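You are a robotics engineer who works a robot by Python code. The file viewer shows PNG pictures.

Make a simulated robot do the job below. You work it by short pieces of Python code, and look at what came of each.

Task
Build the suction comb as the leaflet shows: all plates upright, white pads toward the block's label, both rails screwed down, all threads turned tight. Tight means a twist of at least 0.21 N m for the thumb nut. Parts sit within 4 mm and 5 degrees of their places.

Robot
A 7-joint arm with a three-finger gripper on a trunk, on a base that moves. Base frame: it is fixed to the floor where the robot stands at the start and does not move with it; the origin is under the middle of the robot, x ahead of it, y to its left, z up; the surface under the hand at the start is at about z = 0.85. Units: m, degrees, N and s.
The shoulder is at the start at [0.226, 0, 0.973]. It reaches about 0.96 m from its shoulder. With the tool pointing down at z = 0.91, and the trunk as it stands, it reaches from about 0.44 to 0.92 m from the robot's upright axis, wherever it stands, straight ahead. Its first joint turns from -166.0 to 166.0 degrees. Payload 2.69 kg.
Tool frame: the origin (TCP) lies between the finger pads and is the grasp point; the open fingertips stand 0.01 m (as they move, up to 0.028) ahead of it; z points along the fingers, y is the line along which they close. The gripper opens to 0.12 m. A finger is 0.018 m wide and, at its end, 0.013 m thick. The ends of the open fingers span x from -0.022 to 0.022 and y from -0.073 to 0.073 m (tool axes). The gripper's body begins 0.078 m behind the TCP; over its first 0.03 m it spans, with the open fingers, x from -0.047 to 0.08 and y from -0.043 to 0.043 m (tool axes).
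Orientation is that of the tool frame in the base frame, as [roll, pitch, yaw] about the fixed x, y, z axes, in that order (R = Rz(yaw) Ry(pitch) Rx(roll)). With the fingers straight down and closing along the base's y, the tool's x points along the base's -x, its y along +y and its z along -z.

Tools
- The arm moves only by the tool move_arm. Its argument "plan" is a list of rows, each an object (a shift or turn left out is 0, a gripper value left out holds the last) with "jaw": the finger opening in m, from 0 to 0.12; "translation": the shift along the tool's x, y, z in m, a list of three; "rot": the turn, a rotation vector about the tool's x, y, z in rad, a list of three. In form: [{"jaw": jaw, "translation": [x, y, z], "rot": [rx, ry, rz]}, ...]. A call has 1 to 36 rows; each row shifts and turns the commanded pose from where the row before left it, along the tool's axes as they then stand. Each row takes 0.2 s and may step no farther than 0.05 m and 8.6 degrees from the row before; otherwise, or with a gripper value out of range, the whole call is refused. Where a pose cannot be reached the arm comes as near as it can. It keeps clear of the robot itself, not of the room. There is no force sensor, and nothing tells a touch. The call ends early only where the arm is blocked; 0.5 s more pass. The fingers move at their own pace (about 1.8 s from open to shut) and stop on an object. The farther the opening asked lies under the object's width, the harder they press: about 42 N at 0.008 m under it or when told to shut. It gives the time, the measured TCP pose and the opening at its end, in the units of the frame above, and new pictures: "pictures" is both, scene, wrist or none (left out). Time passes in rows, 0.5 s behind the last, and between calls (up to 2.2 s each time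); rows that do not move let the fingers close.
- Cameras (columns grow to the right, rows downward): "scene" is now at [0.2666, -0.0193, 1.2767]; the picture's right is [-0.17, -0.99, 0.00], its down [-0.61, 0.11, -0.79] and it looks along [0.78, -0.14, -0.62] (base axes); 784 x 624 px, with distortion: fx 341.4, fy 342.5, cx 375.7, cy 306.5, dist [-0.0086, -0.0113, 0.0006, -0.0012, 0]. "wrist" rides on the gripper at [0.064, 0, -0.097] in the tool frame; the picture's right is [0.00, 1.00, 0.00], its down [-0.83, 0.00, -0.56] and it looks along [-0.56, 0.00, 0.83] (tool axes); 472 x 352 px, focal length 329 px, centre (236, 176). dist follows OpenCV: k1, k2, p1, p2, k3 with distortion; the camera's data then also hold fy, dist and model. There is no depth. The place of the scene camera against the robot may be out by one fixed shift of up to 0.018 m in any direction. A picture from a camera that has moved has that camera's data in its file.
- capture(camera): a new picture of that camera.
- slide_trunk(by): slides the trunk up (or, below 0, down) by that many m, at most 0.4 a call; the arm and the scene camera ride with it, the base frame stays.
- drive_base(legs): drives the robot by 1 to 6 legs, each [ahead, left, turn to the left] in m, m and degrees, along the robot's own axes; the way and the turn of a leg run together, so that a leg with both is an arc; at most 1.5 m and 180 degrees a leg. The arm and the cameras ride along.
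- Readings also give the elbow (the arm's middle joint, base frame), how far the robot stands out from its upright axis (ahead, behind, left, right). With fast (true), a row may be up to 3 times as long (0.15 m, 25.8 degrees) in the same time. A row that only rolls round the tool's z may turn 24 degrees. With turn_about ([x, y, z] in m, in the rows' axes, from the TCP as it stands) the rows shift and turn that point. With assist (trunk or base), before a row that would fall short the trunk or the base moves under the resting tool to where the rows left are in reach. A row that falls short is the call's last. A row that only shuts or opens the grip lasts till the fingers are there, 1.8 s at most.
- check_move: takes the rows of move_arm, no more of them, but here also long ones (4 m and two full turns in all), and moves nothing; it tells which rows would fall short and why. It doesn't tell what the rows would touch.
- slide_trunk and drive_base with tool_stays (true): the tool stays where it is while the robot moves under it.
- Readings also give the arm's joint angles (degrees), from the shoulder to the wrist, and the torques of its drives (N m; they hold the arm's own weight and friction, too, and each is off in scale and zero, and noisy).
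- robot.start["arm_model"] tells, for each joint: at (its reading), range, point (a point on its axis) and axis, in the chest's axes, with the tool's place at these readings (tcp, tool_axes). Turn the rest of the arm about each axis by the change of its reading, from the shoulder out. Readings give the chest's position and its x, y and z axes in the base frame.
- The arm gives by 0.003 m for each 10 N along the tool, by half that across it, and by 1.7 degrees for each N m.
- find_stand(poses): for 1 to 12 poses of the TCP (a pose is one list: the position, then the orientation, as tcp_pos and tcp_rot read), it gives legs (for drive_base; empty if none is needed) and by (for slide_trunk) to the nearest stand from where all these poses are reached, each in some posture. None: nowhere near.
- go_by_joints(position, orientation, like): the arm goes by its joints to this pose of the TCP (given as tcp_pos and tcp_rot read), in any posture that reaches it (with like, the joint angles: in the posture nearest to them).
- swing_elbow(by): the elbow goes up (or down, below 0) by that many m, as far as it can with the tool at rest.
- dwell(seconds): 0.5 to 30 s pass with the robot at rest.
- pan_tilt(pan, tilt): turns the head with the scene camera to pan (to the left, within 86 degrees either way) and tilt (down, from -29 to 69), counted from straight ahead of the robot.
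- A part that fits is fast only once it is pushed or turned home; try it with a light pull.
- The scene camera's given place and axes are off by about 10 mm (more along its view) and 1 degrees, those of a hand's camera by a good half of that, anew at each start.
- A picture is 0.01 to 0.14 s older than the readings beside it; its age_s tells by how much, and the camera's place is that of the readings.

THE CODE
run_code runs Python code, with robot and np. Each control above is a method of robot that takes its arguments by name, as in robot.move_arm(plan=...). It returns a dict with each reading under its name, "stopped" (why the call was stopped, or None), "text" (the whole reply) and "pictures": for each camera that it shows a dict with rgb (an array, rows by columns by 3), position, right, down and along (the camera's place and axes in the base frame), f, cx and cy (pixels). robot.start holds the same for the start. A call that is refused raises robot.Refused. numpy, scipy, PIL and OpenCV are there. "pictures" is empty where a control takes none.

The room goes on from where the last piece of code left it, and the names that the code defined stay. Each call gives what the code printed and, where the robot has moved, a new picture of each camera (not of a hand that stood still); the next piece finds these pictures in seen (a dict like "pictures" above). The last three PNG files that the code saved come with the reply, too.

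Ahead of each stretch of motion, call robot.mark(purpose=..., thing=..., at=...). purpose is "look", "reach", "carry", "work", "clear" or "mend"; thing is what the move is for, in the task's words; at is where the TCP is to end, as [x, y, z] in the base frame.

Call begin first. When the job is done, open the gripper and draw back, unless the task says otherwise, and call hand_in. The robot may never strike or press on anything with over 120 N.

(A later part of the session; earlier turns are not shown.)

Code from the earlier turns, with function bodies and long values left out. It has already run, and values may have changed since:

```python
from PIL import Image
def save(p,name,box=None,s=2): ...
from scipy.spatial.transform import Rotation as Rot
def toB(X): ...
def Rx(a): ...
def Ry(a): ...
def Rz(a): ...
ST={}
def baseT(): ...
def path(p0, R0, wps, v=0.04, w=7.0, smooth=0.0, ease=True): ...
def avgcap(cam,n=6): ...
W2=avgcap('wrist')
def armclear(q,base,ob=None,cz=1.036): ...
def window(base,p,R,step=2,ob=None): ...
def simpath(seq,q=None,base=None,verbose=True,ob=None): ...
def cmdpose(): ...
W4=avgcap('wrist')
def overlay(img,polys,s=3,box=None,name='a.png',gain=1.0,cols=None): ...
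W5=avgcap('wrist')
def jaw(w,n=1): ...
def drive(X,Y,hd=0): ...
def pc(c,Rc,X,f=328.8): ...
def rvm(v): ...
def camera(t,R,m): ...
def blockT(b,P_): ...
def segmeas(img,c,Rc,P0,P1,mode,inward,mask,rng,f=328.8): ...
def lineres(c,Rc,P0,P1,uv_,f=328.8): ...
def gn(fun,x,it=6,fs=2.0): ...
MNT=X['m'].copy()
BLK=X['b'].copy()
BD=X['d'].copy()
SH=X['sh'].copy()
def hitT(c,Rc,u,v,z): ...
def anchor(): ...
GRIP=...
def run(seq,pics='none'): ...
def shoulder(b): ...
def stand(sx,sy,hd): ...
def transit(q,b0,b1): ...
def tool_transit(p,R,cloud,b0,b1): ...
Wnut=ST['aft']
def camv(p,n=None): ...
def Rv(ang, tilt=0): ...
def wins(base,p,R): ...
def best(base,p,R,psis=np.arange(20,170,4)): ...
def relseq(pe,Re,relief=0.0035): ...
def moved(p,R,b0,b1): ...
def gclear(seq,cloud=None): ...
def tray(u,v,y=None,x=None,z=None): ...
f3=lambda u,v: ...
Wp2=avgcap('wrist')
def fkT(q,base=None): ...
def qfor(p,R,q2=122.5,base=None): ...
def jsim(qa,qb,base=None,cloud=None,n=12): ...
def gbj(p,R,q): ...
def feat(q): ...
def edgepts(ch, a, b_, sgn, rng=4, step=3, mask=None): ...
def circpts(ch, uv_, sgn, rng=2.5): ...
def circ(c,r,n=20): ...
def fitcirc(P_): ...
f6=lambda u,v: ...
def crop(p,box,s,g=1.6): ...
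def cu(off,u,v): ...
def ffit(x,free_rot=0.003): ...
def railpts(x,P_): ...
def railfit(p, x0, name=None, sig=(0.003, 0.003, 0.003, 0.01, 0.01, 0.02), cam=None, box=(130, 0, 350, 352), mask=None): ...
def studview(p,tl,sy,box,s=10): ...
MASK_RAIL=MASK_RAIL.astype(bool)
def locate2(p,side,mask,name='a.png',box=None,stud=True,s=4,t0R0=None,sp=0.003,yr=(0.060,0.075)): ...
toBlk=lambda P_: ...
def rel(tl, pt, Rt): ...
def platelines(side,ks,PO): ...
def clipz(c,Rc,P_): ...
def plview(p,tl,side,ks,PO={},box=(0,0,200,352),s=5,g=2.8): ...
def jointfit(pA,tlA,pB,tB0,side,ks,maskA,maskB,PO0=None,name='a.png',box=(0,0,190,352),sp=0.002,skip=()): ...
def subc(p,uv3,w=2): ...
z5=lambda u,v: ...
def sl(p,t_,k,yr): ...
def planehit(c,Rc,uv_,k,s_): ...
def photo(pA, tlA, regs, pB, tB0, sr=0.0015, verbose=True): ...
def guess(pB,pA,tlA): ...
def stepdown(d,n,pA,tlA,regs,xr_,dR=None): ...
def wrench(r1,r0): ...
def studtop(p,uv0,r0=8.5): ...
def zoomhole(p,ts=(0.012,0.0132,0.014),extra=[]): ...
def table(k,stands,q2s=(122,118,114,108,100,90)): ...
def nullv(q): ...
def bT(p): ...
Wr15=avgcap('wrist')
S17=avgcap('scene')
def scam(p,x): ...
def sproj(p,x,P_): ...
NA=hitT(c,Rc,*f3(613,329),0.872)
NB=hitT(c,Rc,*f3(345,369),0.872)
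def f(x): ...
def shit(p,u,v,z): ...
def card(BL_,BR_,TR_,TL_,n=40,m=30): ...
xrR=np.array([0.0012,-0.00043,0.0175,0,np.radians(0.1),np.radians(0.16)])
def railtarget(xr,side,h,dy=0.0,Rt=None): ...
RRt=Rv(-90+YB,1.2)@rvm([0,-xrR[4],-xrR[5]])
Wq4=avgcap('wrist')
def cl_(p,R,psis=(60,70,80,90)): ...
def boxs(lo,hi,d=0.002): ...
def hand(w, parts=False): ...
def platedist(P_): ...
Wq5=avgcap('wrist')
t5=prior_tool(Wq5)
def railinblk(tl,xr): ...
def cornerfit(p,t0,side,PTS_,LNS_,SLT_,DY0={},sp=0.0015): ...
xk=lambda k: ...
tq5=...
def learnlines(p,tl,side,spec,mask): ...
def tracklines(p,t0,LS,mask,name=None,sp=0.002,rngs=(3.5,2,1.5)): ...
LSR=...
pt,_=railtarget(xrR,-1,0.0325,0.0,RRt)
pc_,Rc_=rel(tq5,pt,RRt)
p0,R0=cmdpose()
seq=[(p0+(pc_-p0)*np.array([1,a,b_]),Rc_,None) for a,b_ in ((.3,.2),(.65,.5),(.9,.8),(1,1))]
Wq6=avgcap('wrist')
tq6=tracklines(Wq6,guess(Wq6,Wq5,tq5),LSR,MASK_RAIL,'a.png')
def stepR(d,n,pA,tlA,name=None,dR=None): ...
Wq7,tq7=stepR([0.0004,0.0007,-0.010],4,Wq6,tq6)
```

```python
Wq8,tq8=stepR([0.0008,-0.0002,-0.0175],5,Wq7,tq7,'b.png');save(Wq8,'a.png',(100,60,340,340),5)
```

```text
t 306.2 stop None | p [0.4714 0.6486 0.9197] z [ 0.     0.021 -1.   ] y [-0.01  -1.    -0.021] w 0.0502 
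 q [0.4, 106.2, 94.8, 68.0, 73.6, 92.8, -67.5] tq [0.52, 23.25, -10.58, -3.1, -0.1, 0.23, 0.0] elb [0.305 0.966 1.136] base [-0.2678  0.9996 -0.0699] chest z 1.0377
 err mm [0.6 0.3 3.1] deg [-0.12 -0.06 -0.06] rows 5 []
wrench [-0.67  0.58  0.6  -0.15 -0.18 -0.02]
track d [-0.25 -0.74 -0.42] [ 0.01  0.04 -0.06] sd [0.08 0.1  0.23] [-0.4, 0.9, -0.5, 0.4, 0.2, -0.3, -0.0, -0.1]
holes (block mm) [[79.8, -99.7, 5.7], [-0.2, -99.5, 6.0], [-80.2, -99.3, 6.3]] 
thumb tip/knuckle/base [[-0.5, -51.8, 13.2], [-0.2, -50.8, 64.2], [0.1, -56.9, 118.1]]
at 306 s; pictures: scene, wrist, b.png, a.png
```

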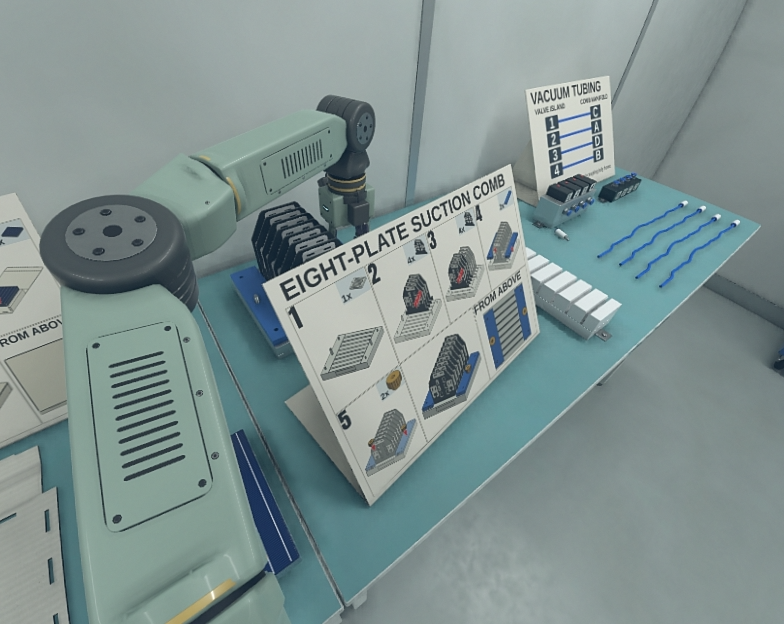

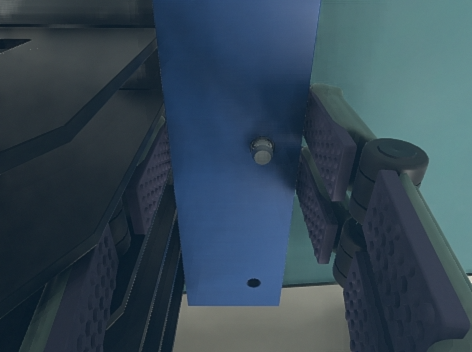

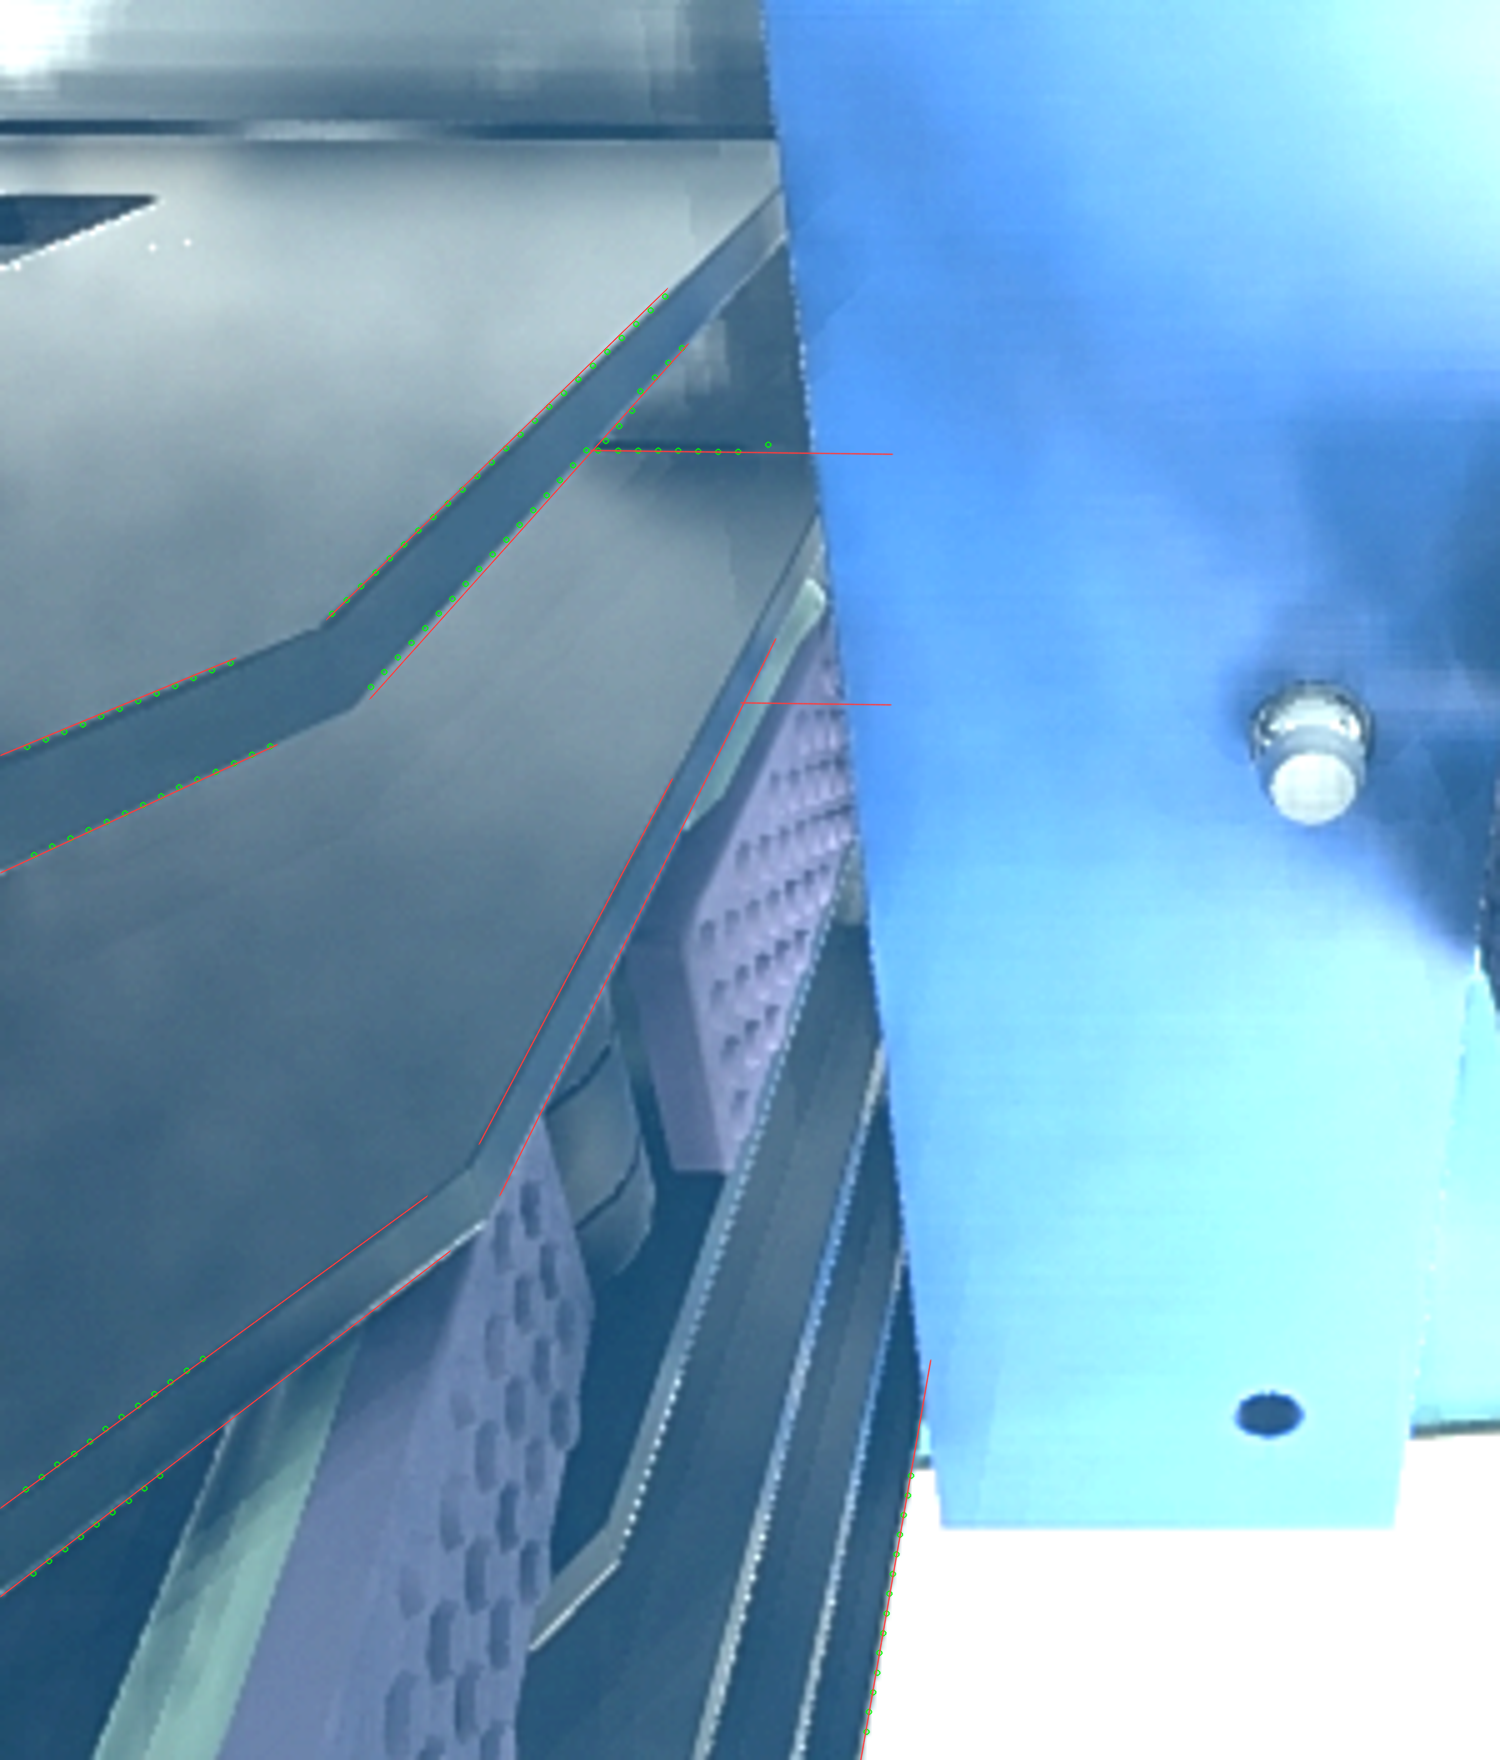

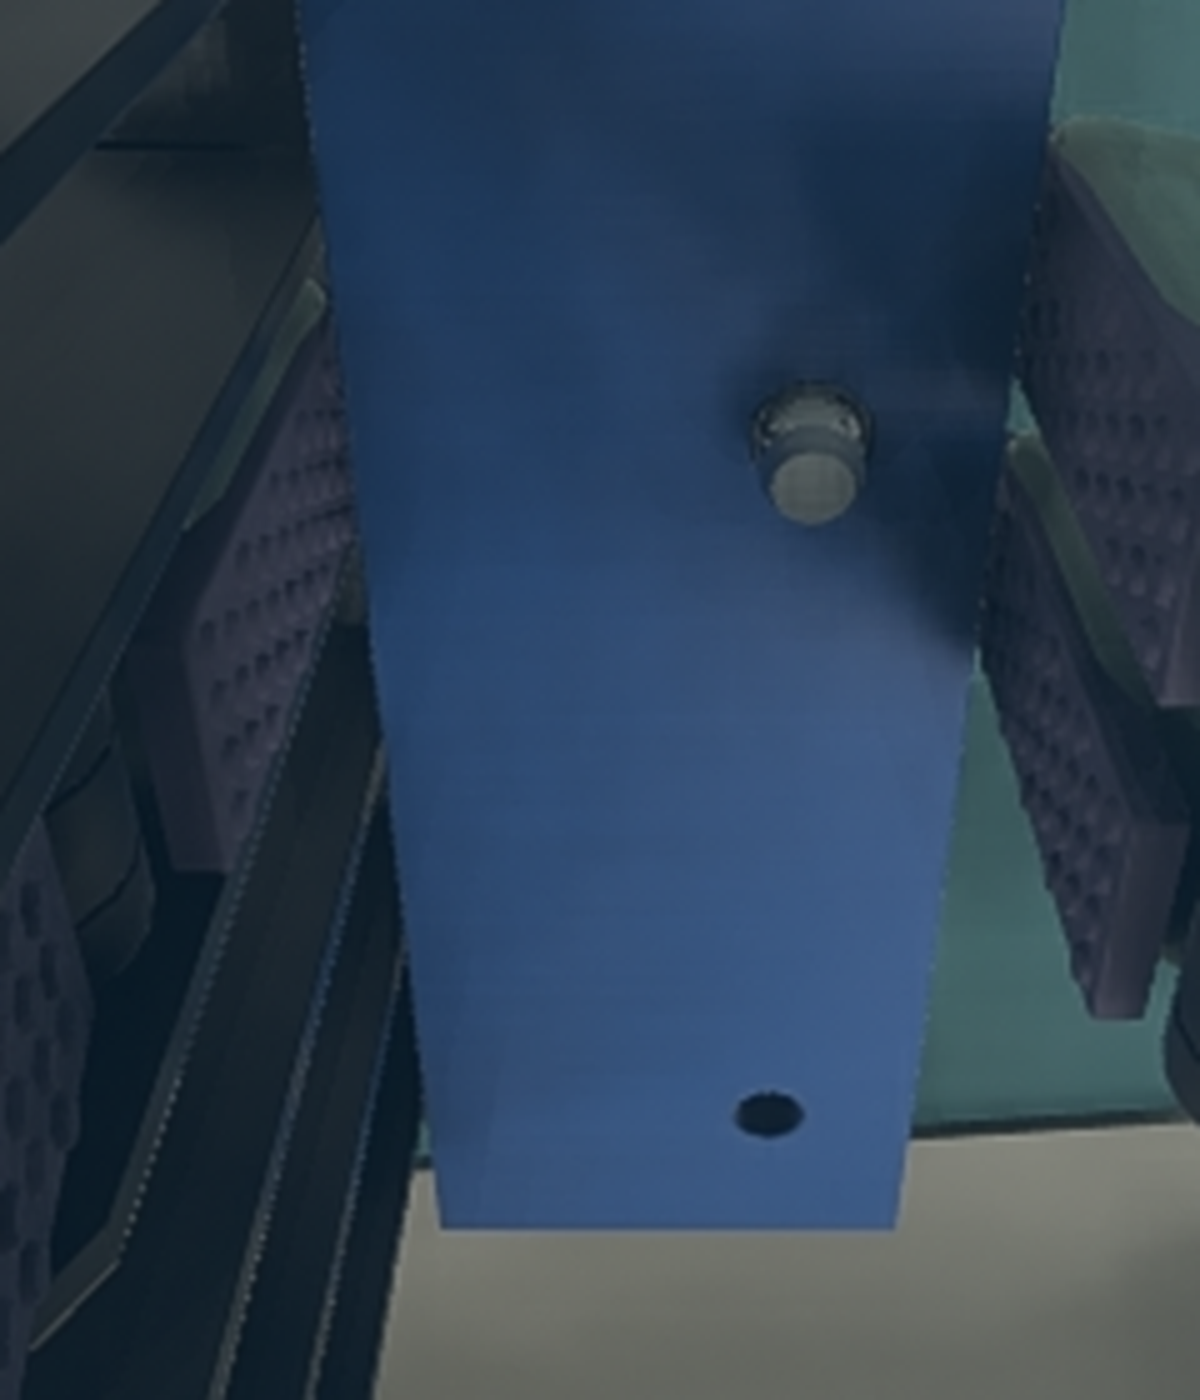

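```python
Wq9,tq9=stepR([0.0,-0.0001,-0.0065],2,Wq8,tq8);w9=wrench(Wq9['rd'],Wq5['rd']);h9=railinblk(tq9,xrR)[1,2]
if h9<0.0016 and abs(w9[2])<15:
    robot.mark(purpose="clear", thing="rail", at=[float(x) for x in toB(np.array([0.48,0.80,1.15]))])
    jaw(0.057);Wq10=avgcap('wrist');print(wrench(Wq10['rd'],Wq5['rd']));tq10=tracklines(Wq10,guess(Wq10,Wq9,tq9),LSR,MASK_RAIL)
    x10=railfit(Wq10,xrR+[0,0,0.0005,-0.02,0,0],'a.png',sig=(0.003,0.003,0.003,0.03,0.01,0.02));railinblk(tq10,x10)
```

```text
t 307.0 stop None | p [0.4715 0.6472 0.915 ] z [-0.002  0.021 -1.   ] y [-0.008 -1.    -0.021] w 0.0502 
 q [0.5, 105.7, 95.1, 68.1, 73.9, 92.4, -67.7] tq [-0.11, 23.27, -10.35, -3.03, 0.29, -0.55, 0.1] elb [0.305 0.964 1.132] base [-0.2679  0.9997  0.0301] chest z 1.0376
 err mm [ 0.7 -0.9  4.9] deg [-0.12  0.04  0.04] rows 2 []
wrench [ 0.2  -1.51  2.62  0.89  0.69  0.09]
track d [0.57 1.15 0.1 ] [-0.   -0.04  0.02] sd [0.08 0.1  0.2 ] [-0.6, 0.8, 0.1, 0.1, -0.3, 0.0, -0.0]
holes (block mm) [[80.1, -99.5, -0.5], [0.1, -99.5, -0.2], [-79.9, -99.5, 0.2]] 
thumb tip/knuckle/base [[-0.4, -51.8, 7.1], [-0.1, -50.9, 58.1], [0.2, -56.9, 112.0]]
holes (block mm) [[80.1, -99.5, -0.5], [0.1, -99.5, -0.2], [-79.9, -99.5, 0.2]] 
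thumb tip/knuckle/base [[-0.4, -51.8, 7.1], [-0.1, -50.9, 58.1], [0.2, -56.9, 112.0]]
t 307.6 stop None | p [0.4716 0.647  0.9151] z [-0.002  0.021 -1.   ] y [-0.008 -1.    -0.021] w 0.0568 
 q [0.4, 105.7, 95.1, 68.1, 73.9, 92.3, -67.7] tq [0.24, 21.94, -9.13, -2.45, -0.03, 0.14, 0.03] elb [0.305 0.964 1.132] base [-0.2678  0.9996 -0.0699] chest z 1.0376
[ 0.91 -1.18  4.56  0.28  0.31  0.02]
track d [ 0.04 -0.01 -0.32] [-0.    0.    0.07] sd [0.08 0.11 0.22] [-0.5, 0.9, 0.1, 0.2, -0.2, 0.0, -0.1]
rail in tool mm [ 0.73 -0.6  18.47] deg [-1.74  0.07  0.07] res 0.13 sd [0.14 0.05 0.17 0.29 0.08 0.05] [78, 78, 26] [20, 20]
holes (block mm) [[79.8, -99.7, -1.4], [-0.2, -99.9, -1.0], [-80.2, -100.2, -0.7]] 
thumb tip/knuckle/base [[-0.3, -52.0, 6.9], [0.0, -51.0, 57.9], [0.3, -57.1, 111.8]]
at 308 s; pictures: scene, wrist, a.png
```

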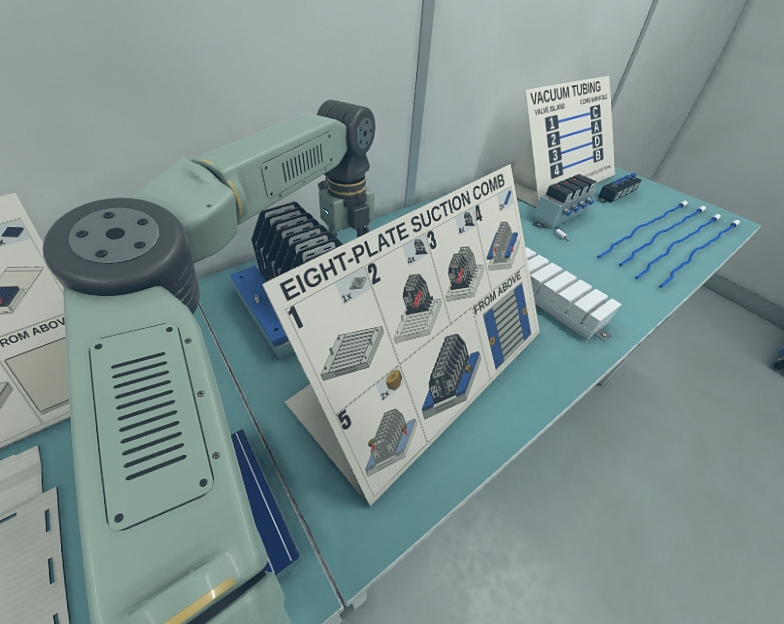

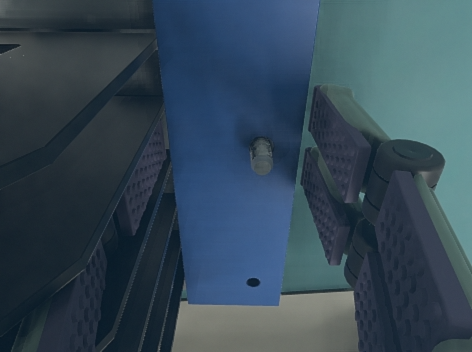

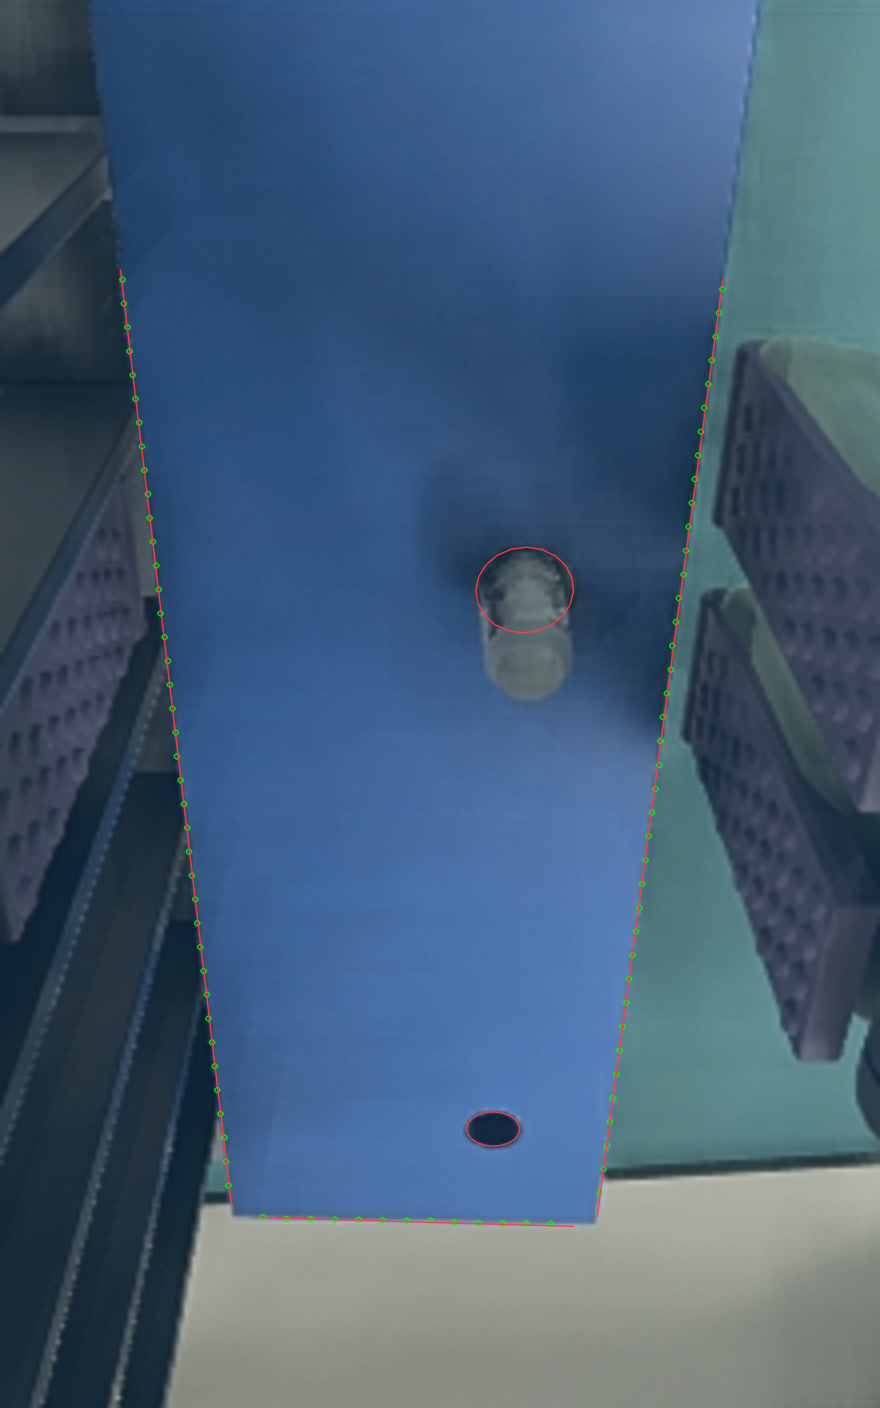

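```python
def nutlines(c,Rc,P0,r1=0.0135,h1=0.012,r2=0.009,ztop=0.872,zb=0.851,Rn=np.eye(3)):
    cl=list(range(32))+[0]
    return [pc(c,Rc,circ([0,0,z],r,32)[cl]@Rn.T+[P0[0],P0[1],ztop]) for r,z in ((r1,0),(0.004,0),(r1,-h1),(r2,zb-ztop))]
ims=[]
for p_,P0 in ((Wp2,NA),(W5,NB),(W5,NA),(W4,NA),(Wq4,NB),(Wnut,NA),(Wr15,NA),(W2,NA)):
    c,Rc=camv(p_);u=pc(c,Rc,[P0[0],P0[1],0.863])[0].round().astype(int);bx=(u[0]-22,u[1]-22,u[0]+22,u[1]+22)
    ims.append(np.vstack([overlay(p_['rgb'],nutlines(c,Rc,P0),10,bx,None,1.8),overlay(p_['rgb'],[],10,bx,None,1.8)]))
Image.fromarray(np.hstack(ims[:4])).save('a.png');Image.fromarray(np.hstack(ims[4:])).save('b.png')
```

```text
at 308 s; pictures: a.png, b.png
```

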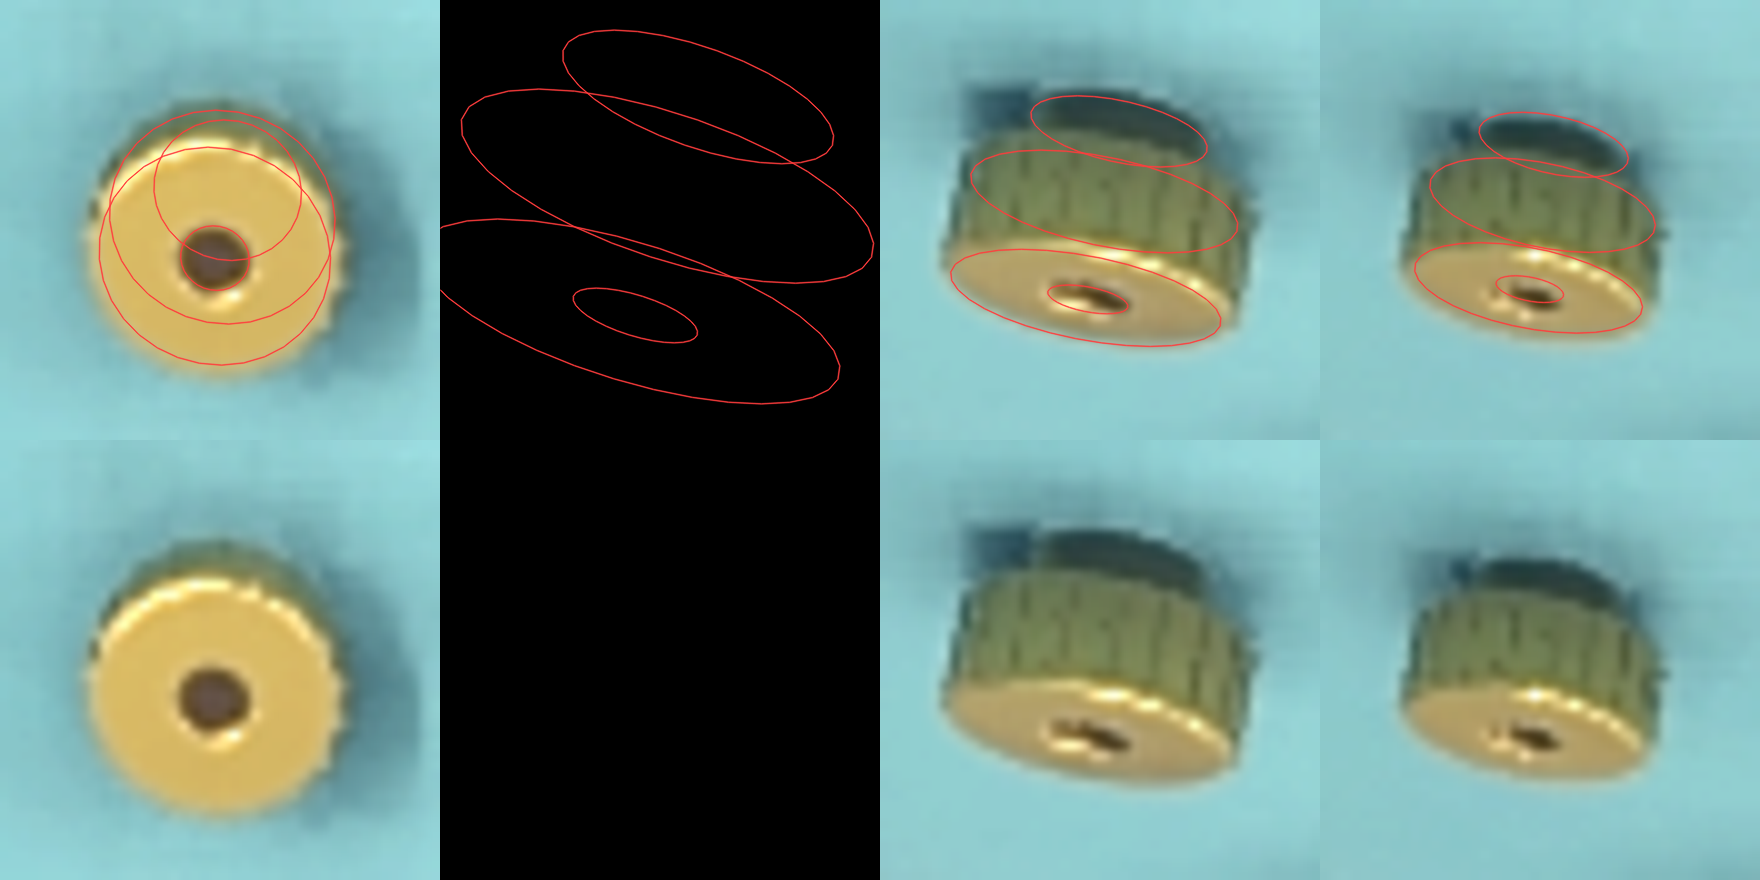

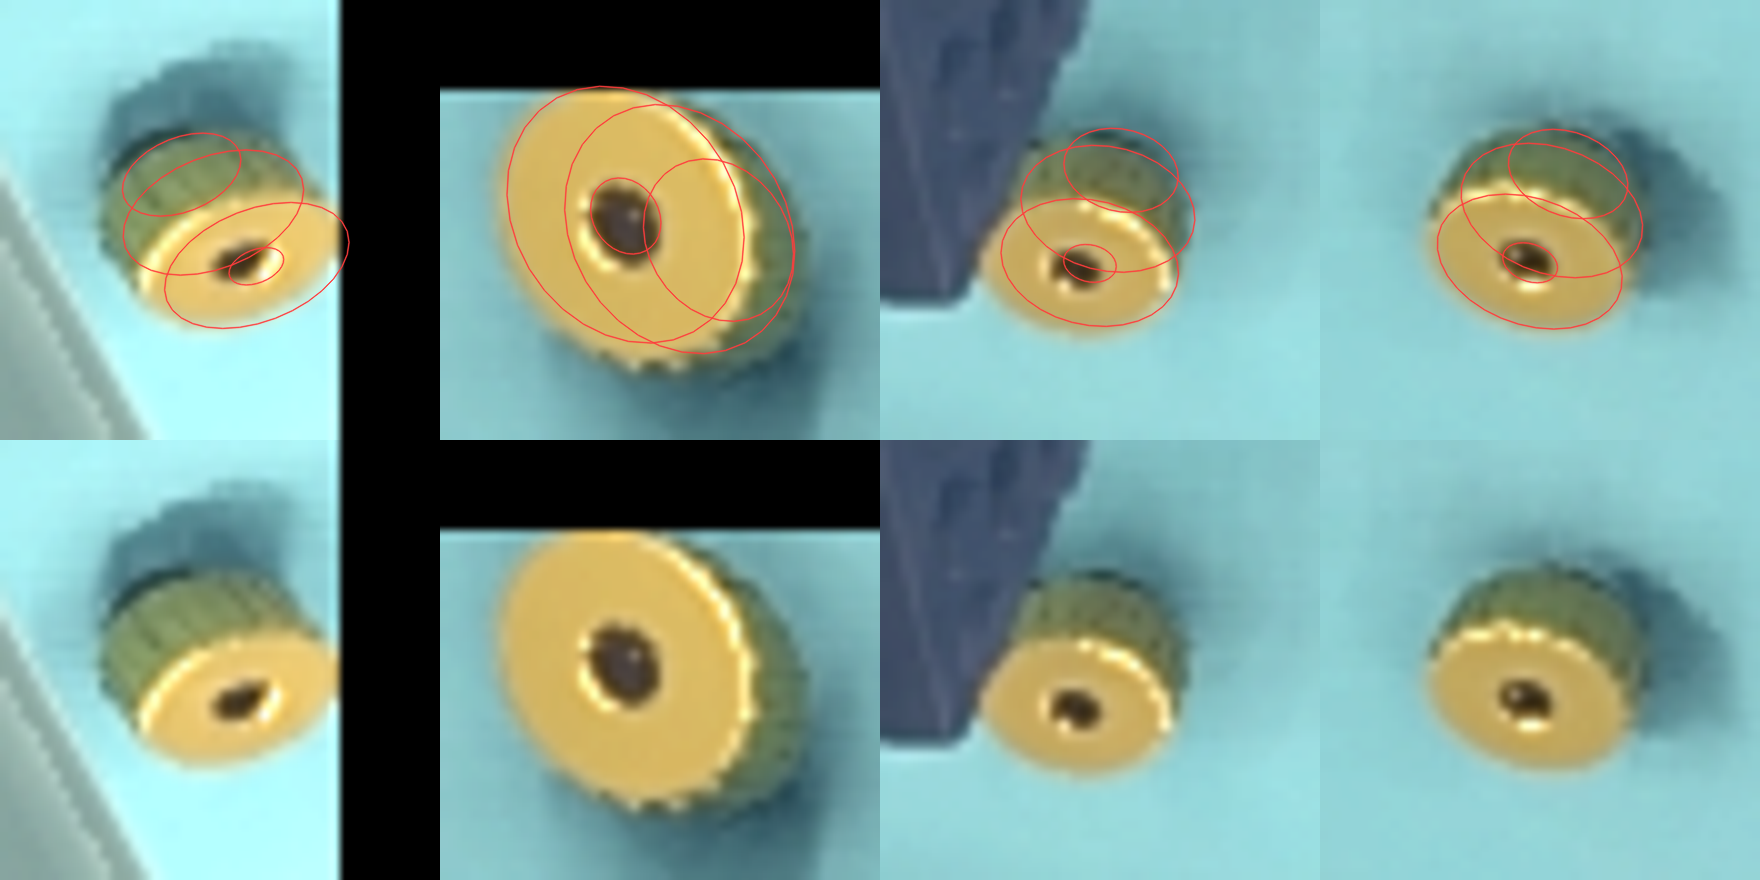

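```python
def nutpose(side,phi,tilt,htop,depth=0.007,tx=0.0):
    # tool y at bench azimuth phi; body leans outward by tilt (and toward -X by tx); grip point on the stud axis
    Rl=Rz(BLK[3])@Rx(np.radians(-side*tilt))@Ry(np.radians(-tx))@Rv(phi);g=np.array([.0008,-.0004,0.026-depth/2])
    return blockT(BLK,[[0,side*0.1,htop-depth/2]])[0]-Rl@g,Rl
print(nutpose(1,0,5,0.035)[1][:,2],nutpose(-1,0,5,0.035,tx=3)[1][:,2])
PH=np.arange(0,360,15)
print('rel. to outward',PH.tolist())
for w in (0.030,0.036):
  Hh_=hand(w)
  for htop in (0.035,0.042):
    for tilt in (0,2,4,6):
        o=[]
        for ph in PH:
            p,R=nutpose(1,90+ph,tilt,htop);o.append(int(np.floor(platedist(Hh_@R.T+p).min()*1000)))
        print(w,htop,tilt,' '.join('%3d'%v for v in o))
```

```text
[-0.0006 -0.0872 -0.9962] [ 0.0529  0.0867 -0.9948]
rel. to outward [0, 15, 30, 45, 60, 75, 90, 105, 120, 135, 150, 165, 180, 195, 210, 225, 240, 255, 270, 285, 300, 315, 330, 345]
0.03 0.035 0   1   2   1   4   4   4   4   4   2  -2   0  -2   0  -2   0  -2   2   7  14  18  13   7   1   2
0.03 0.035 2   3   4   3   7   7   7   7   7   3  -1   2  -2   2  -2   2  -1   3   9  15  21  15   9   3   4
0.03 0.035 4   4   6   5   9   9   9   9   9   3  -1   3  -1   4  -1   3  -1   3  10  15  21  16  10   5   6
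0.03 0.035 6   6   7   6  10  11  11  11  10   3   1   5   1   5   1   5   1   3  10  15  21  16  10   6   7
0.03 0.042 0   2   3   2   7  11  11  11   8   2  -1   1  -2   1  -2   1  -1   2   8  14  19  14   7   2   3
0.03 0.042 2   4   5   4   9  14  14  13  10   3   0   3  -1   3  -1   3   0   3  10  15  21  15   9   4   5
0.03 0.042 4   6   7   6  10  16  16  15  10   3   1   5   1   5   1   5   1   3  10  15  21  16  10   6   7
0.03 0.042 6   8   9   8  10  16  18  15  10   3   3   5   3   7   3   5   3   3  10  15  21  16  10   8   9
0.036 0.035 0   1   0  -1   4   4   4   4   4   2  -2  -1  -2  -1  -2  -1  -2   2   6  14  18  11   6  -1   0
0.036 0.035 2   1   1   0   7   7   7   7   7   3  -2  -1  -2  -1  -2  -1  -2   3   7  15  20  12   8   0   1
0.036 0.035 4   2   3   2   9   9   9   9   9   3  -2   1  -2   1  -2   1  -2   3   9  15  21  14   9   2   3
0.036 0.035 6   3   4   4   9  11  11  11  10   3  -2   2  -1   2  -1   2  -2   3  10  15  21  16   9   4   4
0.036 0.042 0   1   1   0   7  11  11  11   6   2  -2  -1  -2  -1  -2  -1  -2   2   6  14  18  11   7   0   1
0.036 0.042 2   2   2   2   8  13  14  13   8   3  -2   1  -2   1  -2   1  -2   3   8  15  20  13   8   2   2
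0.036 0.042 4   4   4   4   9  14  16  15   9   3  -1   3  -1   3  -1   3  -1   3   9  15  21  14   9   4   4
0.036 0.042 6   6   6   6   9  16  18  15  10   3   1   4   0   5   0   4   1   3  10  15  21  16   9   6   6
at 308 s; pictures: none, as the robot has not moved
```

```python
def nutgrasp(N_,phi,tilt=0,depth=0.0075):
    # tilt about the closing axis; body leans toward tool +x for tilt>0
    R=Rv(phi)@Ry(np.radians(-tilt));g=np.array([.0008,-.0004,0.026-depth/2]);return np.array([N_[0],N_[1],0.872-depth/2])-R@g,R
def clr(base,p,R,psis=(60,70,80)):
    W_={round(ps):q for ps,q in window(base,np.array(p),R,10) if q[5]>0}
    if not all(ps in W_ for ps in psis[1:]): return -1,None
    return min(armclear(W_[ps],base)[0].min() for ps in psis if ps in W_),W_[70]
print((nutgrasp(NA,0,10)[1]@[0,0,-1]).round(2))
for sx in (-0.06,-0.045,-0.03):
    print(sx,'B',[(sy,round(clr(stand(sx,sy,20),*nutgrasp(NB,0))[0]*1000)) for sy in (0.04,0.07,0.10,0.13,0.16)])
for tilt in (8,12,16,20):
  for sx in (-0.045,-0.03):
    o=[]
    for sy in (0.04,0.07,0.10,0.13,0.16):
        for phi in (0,-20,-40):
            c_,q=clr(stand(sx,sy,10),*nutgrasp(NA,phi,-tilt))
            if q is not None and q[3]>28: o.append((round(c_*1000),sy,phi,int(q[3])))
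    print('A tilt',tilt,sx,sorted(o)[::-1][:4])
```

```text
[0.   0.17 0.98]
-0.06 B [(0.04, -1000), (0.07, 82), (0.1, 53), (0.13, 28), (0.16, 5)]
-0.045 B [(0.04, 96), (0.07, 66), (0.1, 40), (0.13, 16), (0.16, -6)]
-0.03 B [(0.04, 79), (0.07, 53), (0.1, 29), (0.13, 6), (0.16, -15)]
A tilt 8 -0.045 [(32, 0.07, -20, 32), (17, 0.1, 0, 37), (17, 0.07, -40, 36), (2, 0.1, -20, 43)]
A tilt 8 -0.03 [(36, 0.04, -40, 32), (34, 0.07, 0, 34), (18, 0.07, -20, 41), (6, 0.07, -40, 44)]
A tilt 12 -0.045 [(53, 0.04, -20, 30), (47, 0.07, 0, 33), (31, 0.04, -40, 36), (23, 0.07, -20, 42)]
A tilt 12 -0.03 [(65, 0.04, 0, 29), (39, 0.04, -20, 39), (32, 0.07, 0, 41), (21, 0.04, -40, 44)]
A tilt 16 -0.045 [(44, 0.07, 0, 40), (43, 0.04, -20, 41), (21, 0.04, -40, 47), (19, 0.07, -20, 50)]
A tilt 16 -0.03 [(60, 0.04, 0, 37), (34, 0.04, -20, 47), (32, 0.07, 0, 47), (14, 0.04, -40, 52)]
A tilt 20 -0.045 [(73, 0.04, 0, 35), (45, 0.07, 0, 45), (40, 0.04, -20, 49), (20, 0.1, 0, 52)]
A tilt 20 -0.03 [(60, 0.04, 0, 43), (34, 0.07, 0, 51), (33, 0.04, -20, 54), (12, 0.07, -20, 61)]
at 308 s; pictures: none, as the robot has not moved
```

```python
c,Rc=camv(Wp2);print('wall',hitT(c,Rc,*f3(600,517),0.851).round(3),hitT(c,Rc,*f3(30,514),0.851).round(3),'right leg',shit(S17,510,557,0).round(3))
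B5=stand(-0.045,0.085,20);b=baseT();p0,R0=cmdpose()
pa=p0+[0.0,0.0,0.036];pb=pa+[0,-0.013,0.02];pe=np.array([0.492,0.915,1.15]);Re=Rv(-45)
seq=[(p0+[0,0,0.008],R0,0.057),(p0+[0,0,0.022],R0,0.057),(pa,R0,0.057),(pb,R0,0.057)]
s2=path(pb,R0,[(pb+[-0.006,-0.001,0.04],R0),(np.array([0.457,0.642,1.065]),R0),(np.array([0.462,0.72,1.11]),Rv(-80)),(pe,Re)],0.04,8,0.6,ease=False)
seq+=[(s[0],s[1],0.057 if i<3 else 0.042) for i,s in enumerate(s2)]
q,mc,me=simpath(seq);Hh_=hand(0.057);print([round(platedist(Hh_@s[1].T+s[0]+[0,0,.002]).min()*1000,1) for s in seq[:10]],gclear(seq),transit(q,b,B5),tool_transit(pe,Re,GRIP,b,B5),moved(pe,Re,b,B5)[0])
```

```text
wall [0.65  0.491 0.851] [0.646 0.228 0.851] right leg [ 0.079 -0.426  0.   ]
0 [0.471 0.648 0.918] [  0. 106.  95.  68.  74.  93. -67.] err 0.0000 E [0.303 0.963 1.132] [0.04  0.047 0.039 0.137]
1 [0.471 0.648 0.932] [  0. 107.  94.  67.  73.  94. -67.] err 0.0000 E [0.301 0.961 1.139] [0.039 0.046 0.039 0.137]
2 [0.471 0.648 0.946] [  1. 108.  94.  66.  73.  95. -66.] err 0.0000 E [0.299 0.959 1.145] [0.038 0.044 0.039 0.137]
3 [0.471 0.635 0.966] [  4. 109.  94.  62.  72.  97. -65.] err 0.0000 E [0.295 0.942 1.151] [0.024 0.029 0.031 0.137]
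4 [0.465 0.635 1.005] [  5. 112.  92.  59.  71. 100. -65.] err 0.0000 E [0.287 0.937 1.169] [0.025 0.026 0.035 0.14 ]
5 [0.46  0.639 1.043] [  5. 115.  91.  57.  69. 104. -64.] err 0.0000 E [0.279 0.934 1.186] [0.031 0.027 0.043 0.151]
6 [0.458 0.657 1.073] [  3. 117.  89.  57.  68. 106. -65.] err 0.0000 E [0.274 0.946 1.2  ] [0.048 0.043 0.06  0.168]
7 [0.46  0.691 1.093] [ -2. 119.  87.  60.  66. 107. -68.] err 0.0000 E [0.272 0.975 1.212] [0.074 0.072 0.084 0.185]
8 [0.463 0.726 1.11 ] [ -7. 121.  86.  62.  64. 107. -71.] err 0.0000 E [0.267 1.004 1.222] [0.099 0.1   0.107 0.201]
9 [0.469 0.763 1.119] [-13. 122.  85.  64.  62. 107. -75.] err 0.0000 E [0.261 1.032 1.229] [0.122 0.127 0.129 0.214]
10 [0.474 0.801 1.127] [-18. 123.  84.  66.  61. 108. -79.] err 0.0000 E [0.253 1.058 1.235] [0.142 0.152 0.149 0.227]
11 [0.48  0.839 1.134] [-23. 124.  83.  67.  60. 108. -82.] err 0.0000 E [0.244 1.081 1.24 ] [0.16  0.176 0.168 0.24 ]
12 [0.486 0.877 1.142] [-27. 124.  82.  66.  60. 109. -85.] err 0.0000 E [0.237 1.101 1.241] [0.174 0.195 0.186 0.234]
13 [0.492 0.915 1.15 ] [-30. 124.  81.  65.  61. 110. -88.] err 0.0000 E [0.229 1.119 1.242] [0.185 0.212 0.204 0.215]
[np.float64(-0.2), np.float64(-0.2), np.float64(-0.2), np.float64(0.9), np.float64(6.8), np.float64(22.6), np.float64(37.3), np.float64(57.0), np.float64(73.3), np.float64(82.4)] 0.09939013105570749 [0.0867 0.0622 0.0918 0.1886] 0.12988449642085328 [0.4867 0.1895 1.15  ]
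at 308 s; pictures: none, as the robot has not moved
```

```python
seq=[(s[0]+([-0.0005,0,0] if i<4 else [0,0,0]),s[1],s[2]) for i,s in enumerate(seq)]
robot.mark(purpose="clear", thing="rail", at=[float(x) for x in toB(pe)])
run(seq);Wq11=avgcap('wrist');save(Wq11,'a.png',None,3);S19=avgcap('scene');save(S19,'b.png',(200,170,420,380),6);print(transit(ST['q'],baseT(),B5))
```

```text
t 311.0 stop None | p [0.4918 0.9133 1.1547] z [-0.005 -0.    -1.   ] y [ 0.71  -0.704 -0.003] w 0.042 
 q [-30.1, 124.1, 80.4, 65.5, 60.9, 111.1, -89.1] tq [0.37, 18.36, -7.43, -3.96, 0.04, 0.19, 0.03] elb [0.231 1.12  1.243] base [-0.2679  0.9995 -0.0699] chest z 1.0378
 err mm [-0.2 -1.7  4.7] deg [-0.    0.28  0.23] rows 14 []
[0.087  0.0626 0.0925 0.1897]
at 311 s; pictures: scene, wrist, a.png, b.png
```

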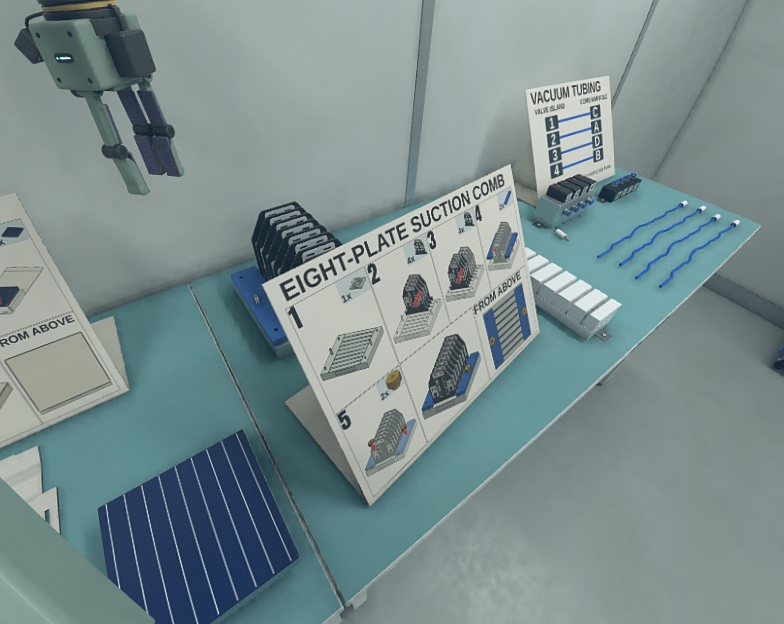

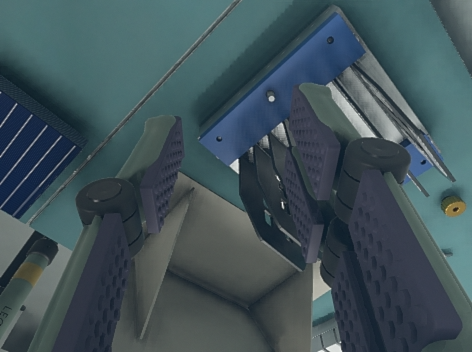

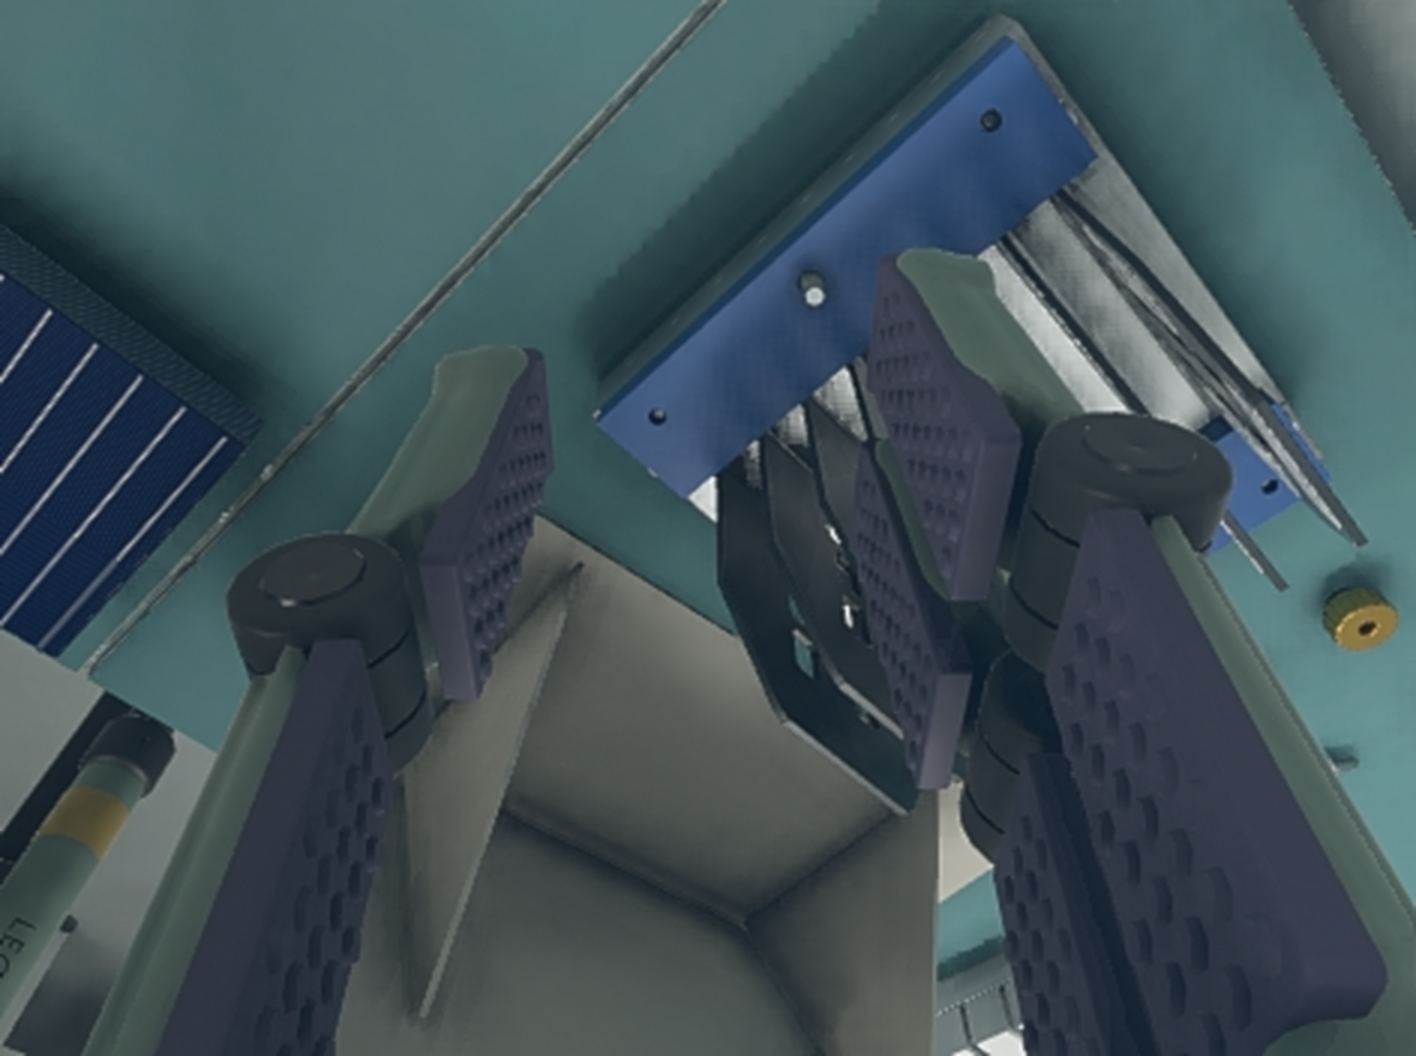

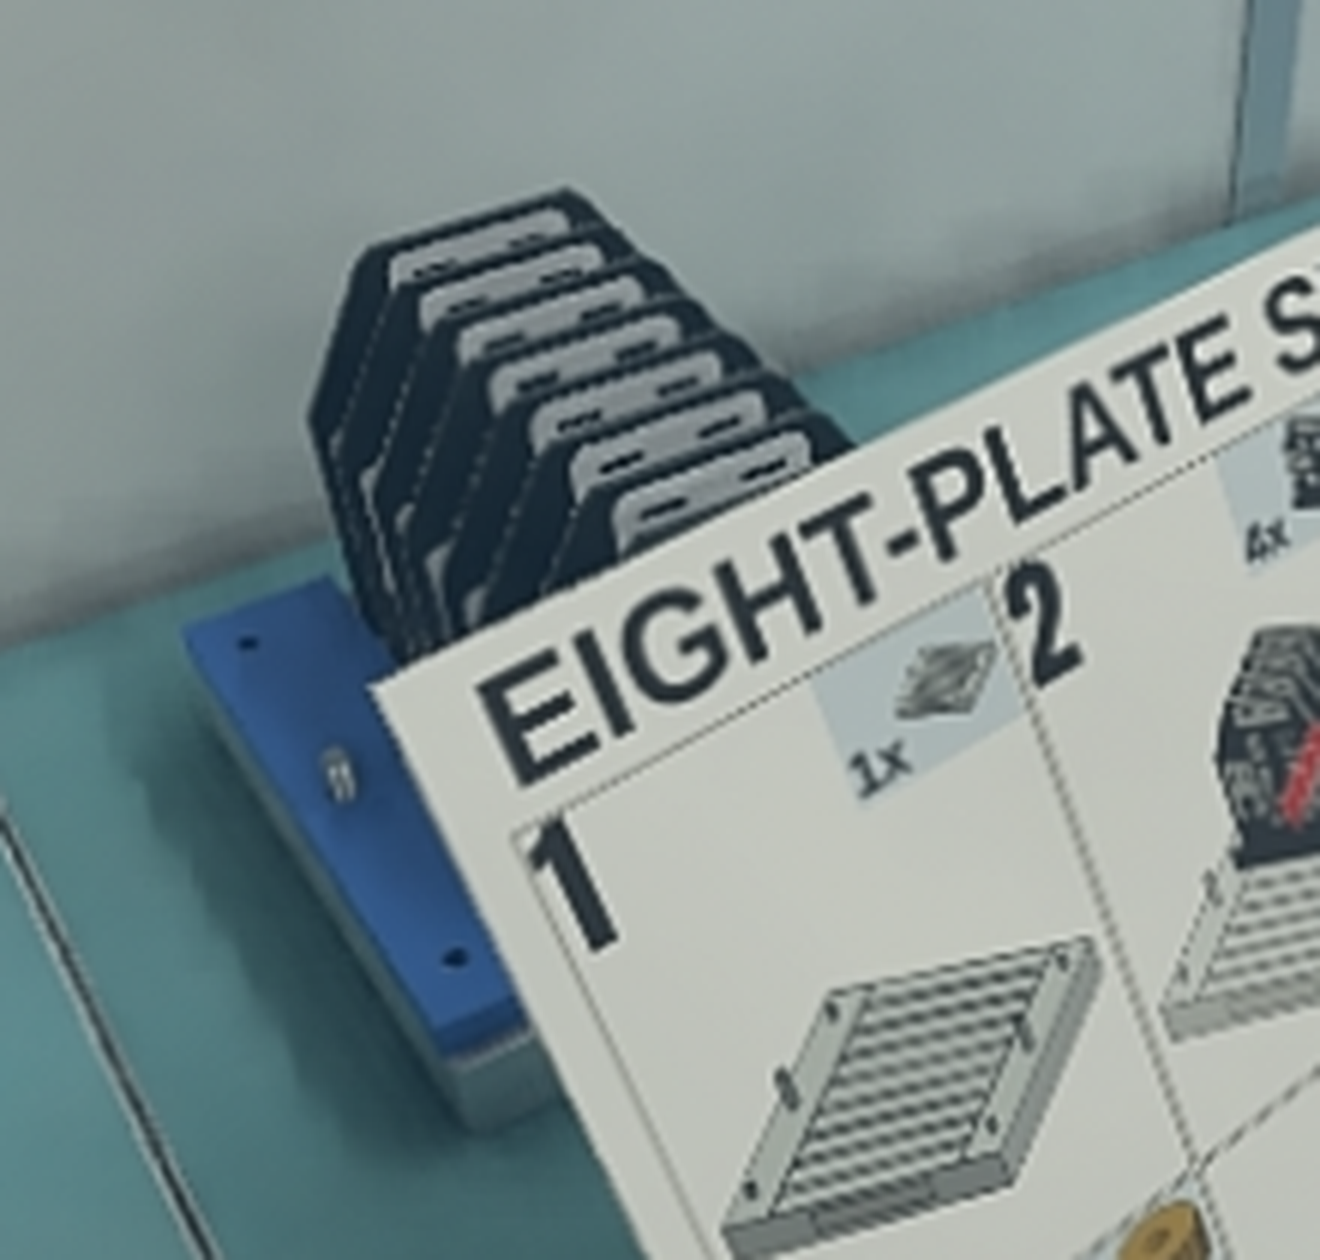

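```python
robot.mark(purpose="reach", thing="thumb nut", at=[float(x) for x in toB(nutgrasp(NB,0)[0])])
drive(*B5);anchor();b=baseT();print(shoulder(b),clr(b,*nutgrasp(NB,-10)));Wn1=avgcap('wrist');save(Wn1,'a.png',None,3)
```

```text
t 318.9 stop None | p [0.4992 0.1799 1.1557] z [-0.  0. -1.] y [ 0.917 -0.4   -0.   ] w 0.042 
 q [-29.9, 124.1, 80.5, 65.2, 61.0, 111.2, -88.9] tq [-0.13, 17.93, -7.58, -3.7, 0.01, 0.12, -0.04] elb [0.186 0.278 1.243] base [-0.2368 -0.0123 21.0301] chest z 1.0379
[]
 err mm [-3.4 -2.6  5.7] deg [0.   0.   0.33]
[-0.0273  0.0683] (np.float64(0.05219705377787408), array([-32.0973, 105.2076, 105.1391,  49.7991,  68.708 ,  88.6723, -74.3895]))
at 319 s; pictures: scene, wrist, a.png
```

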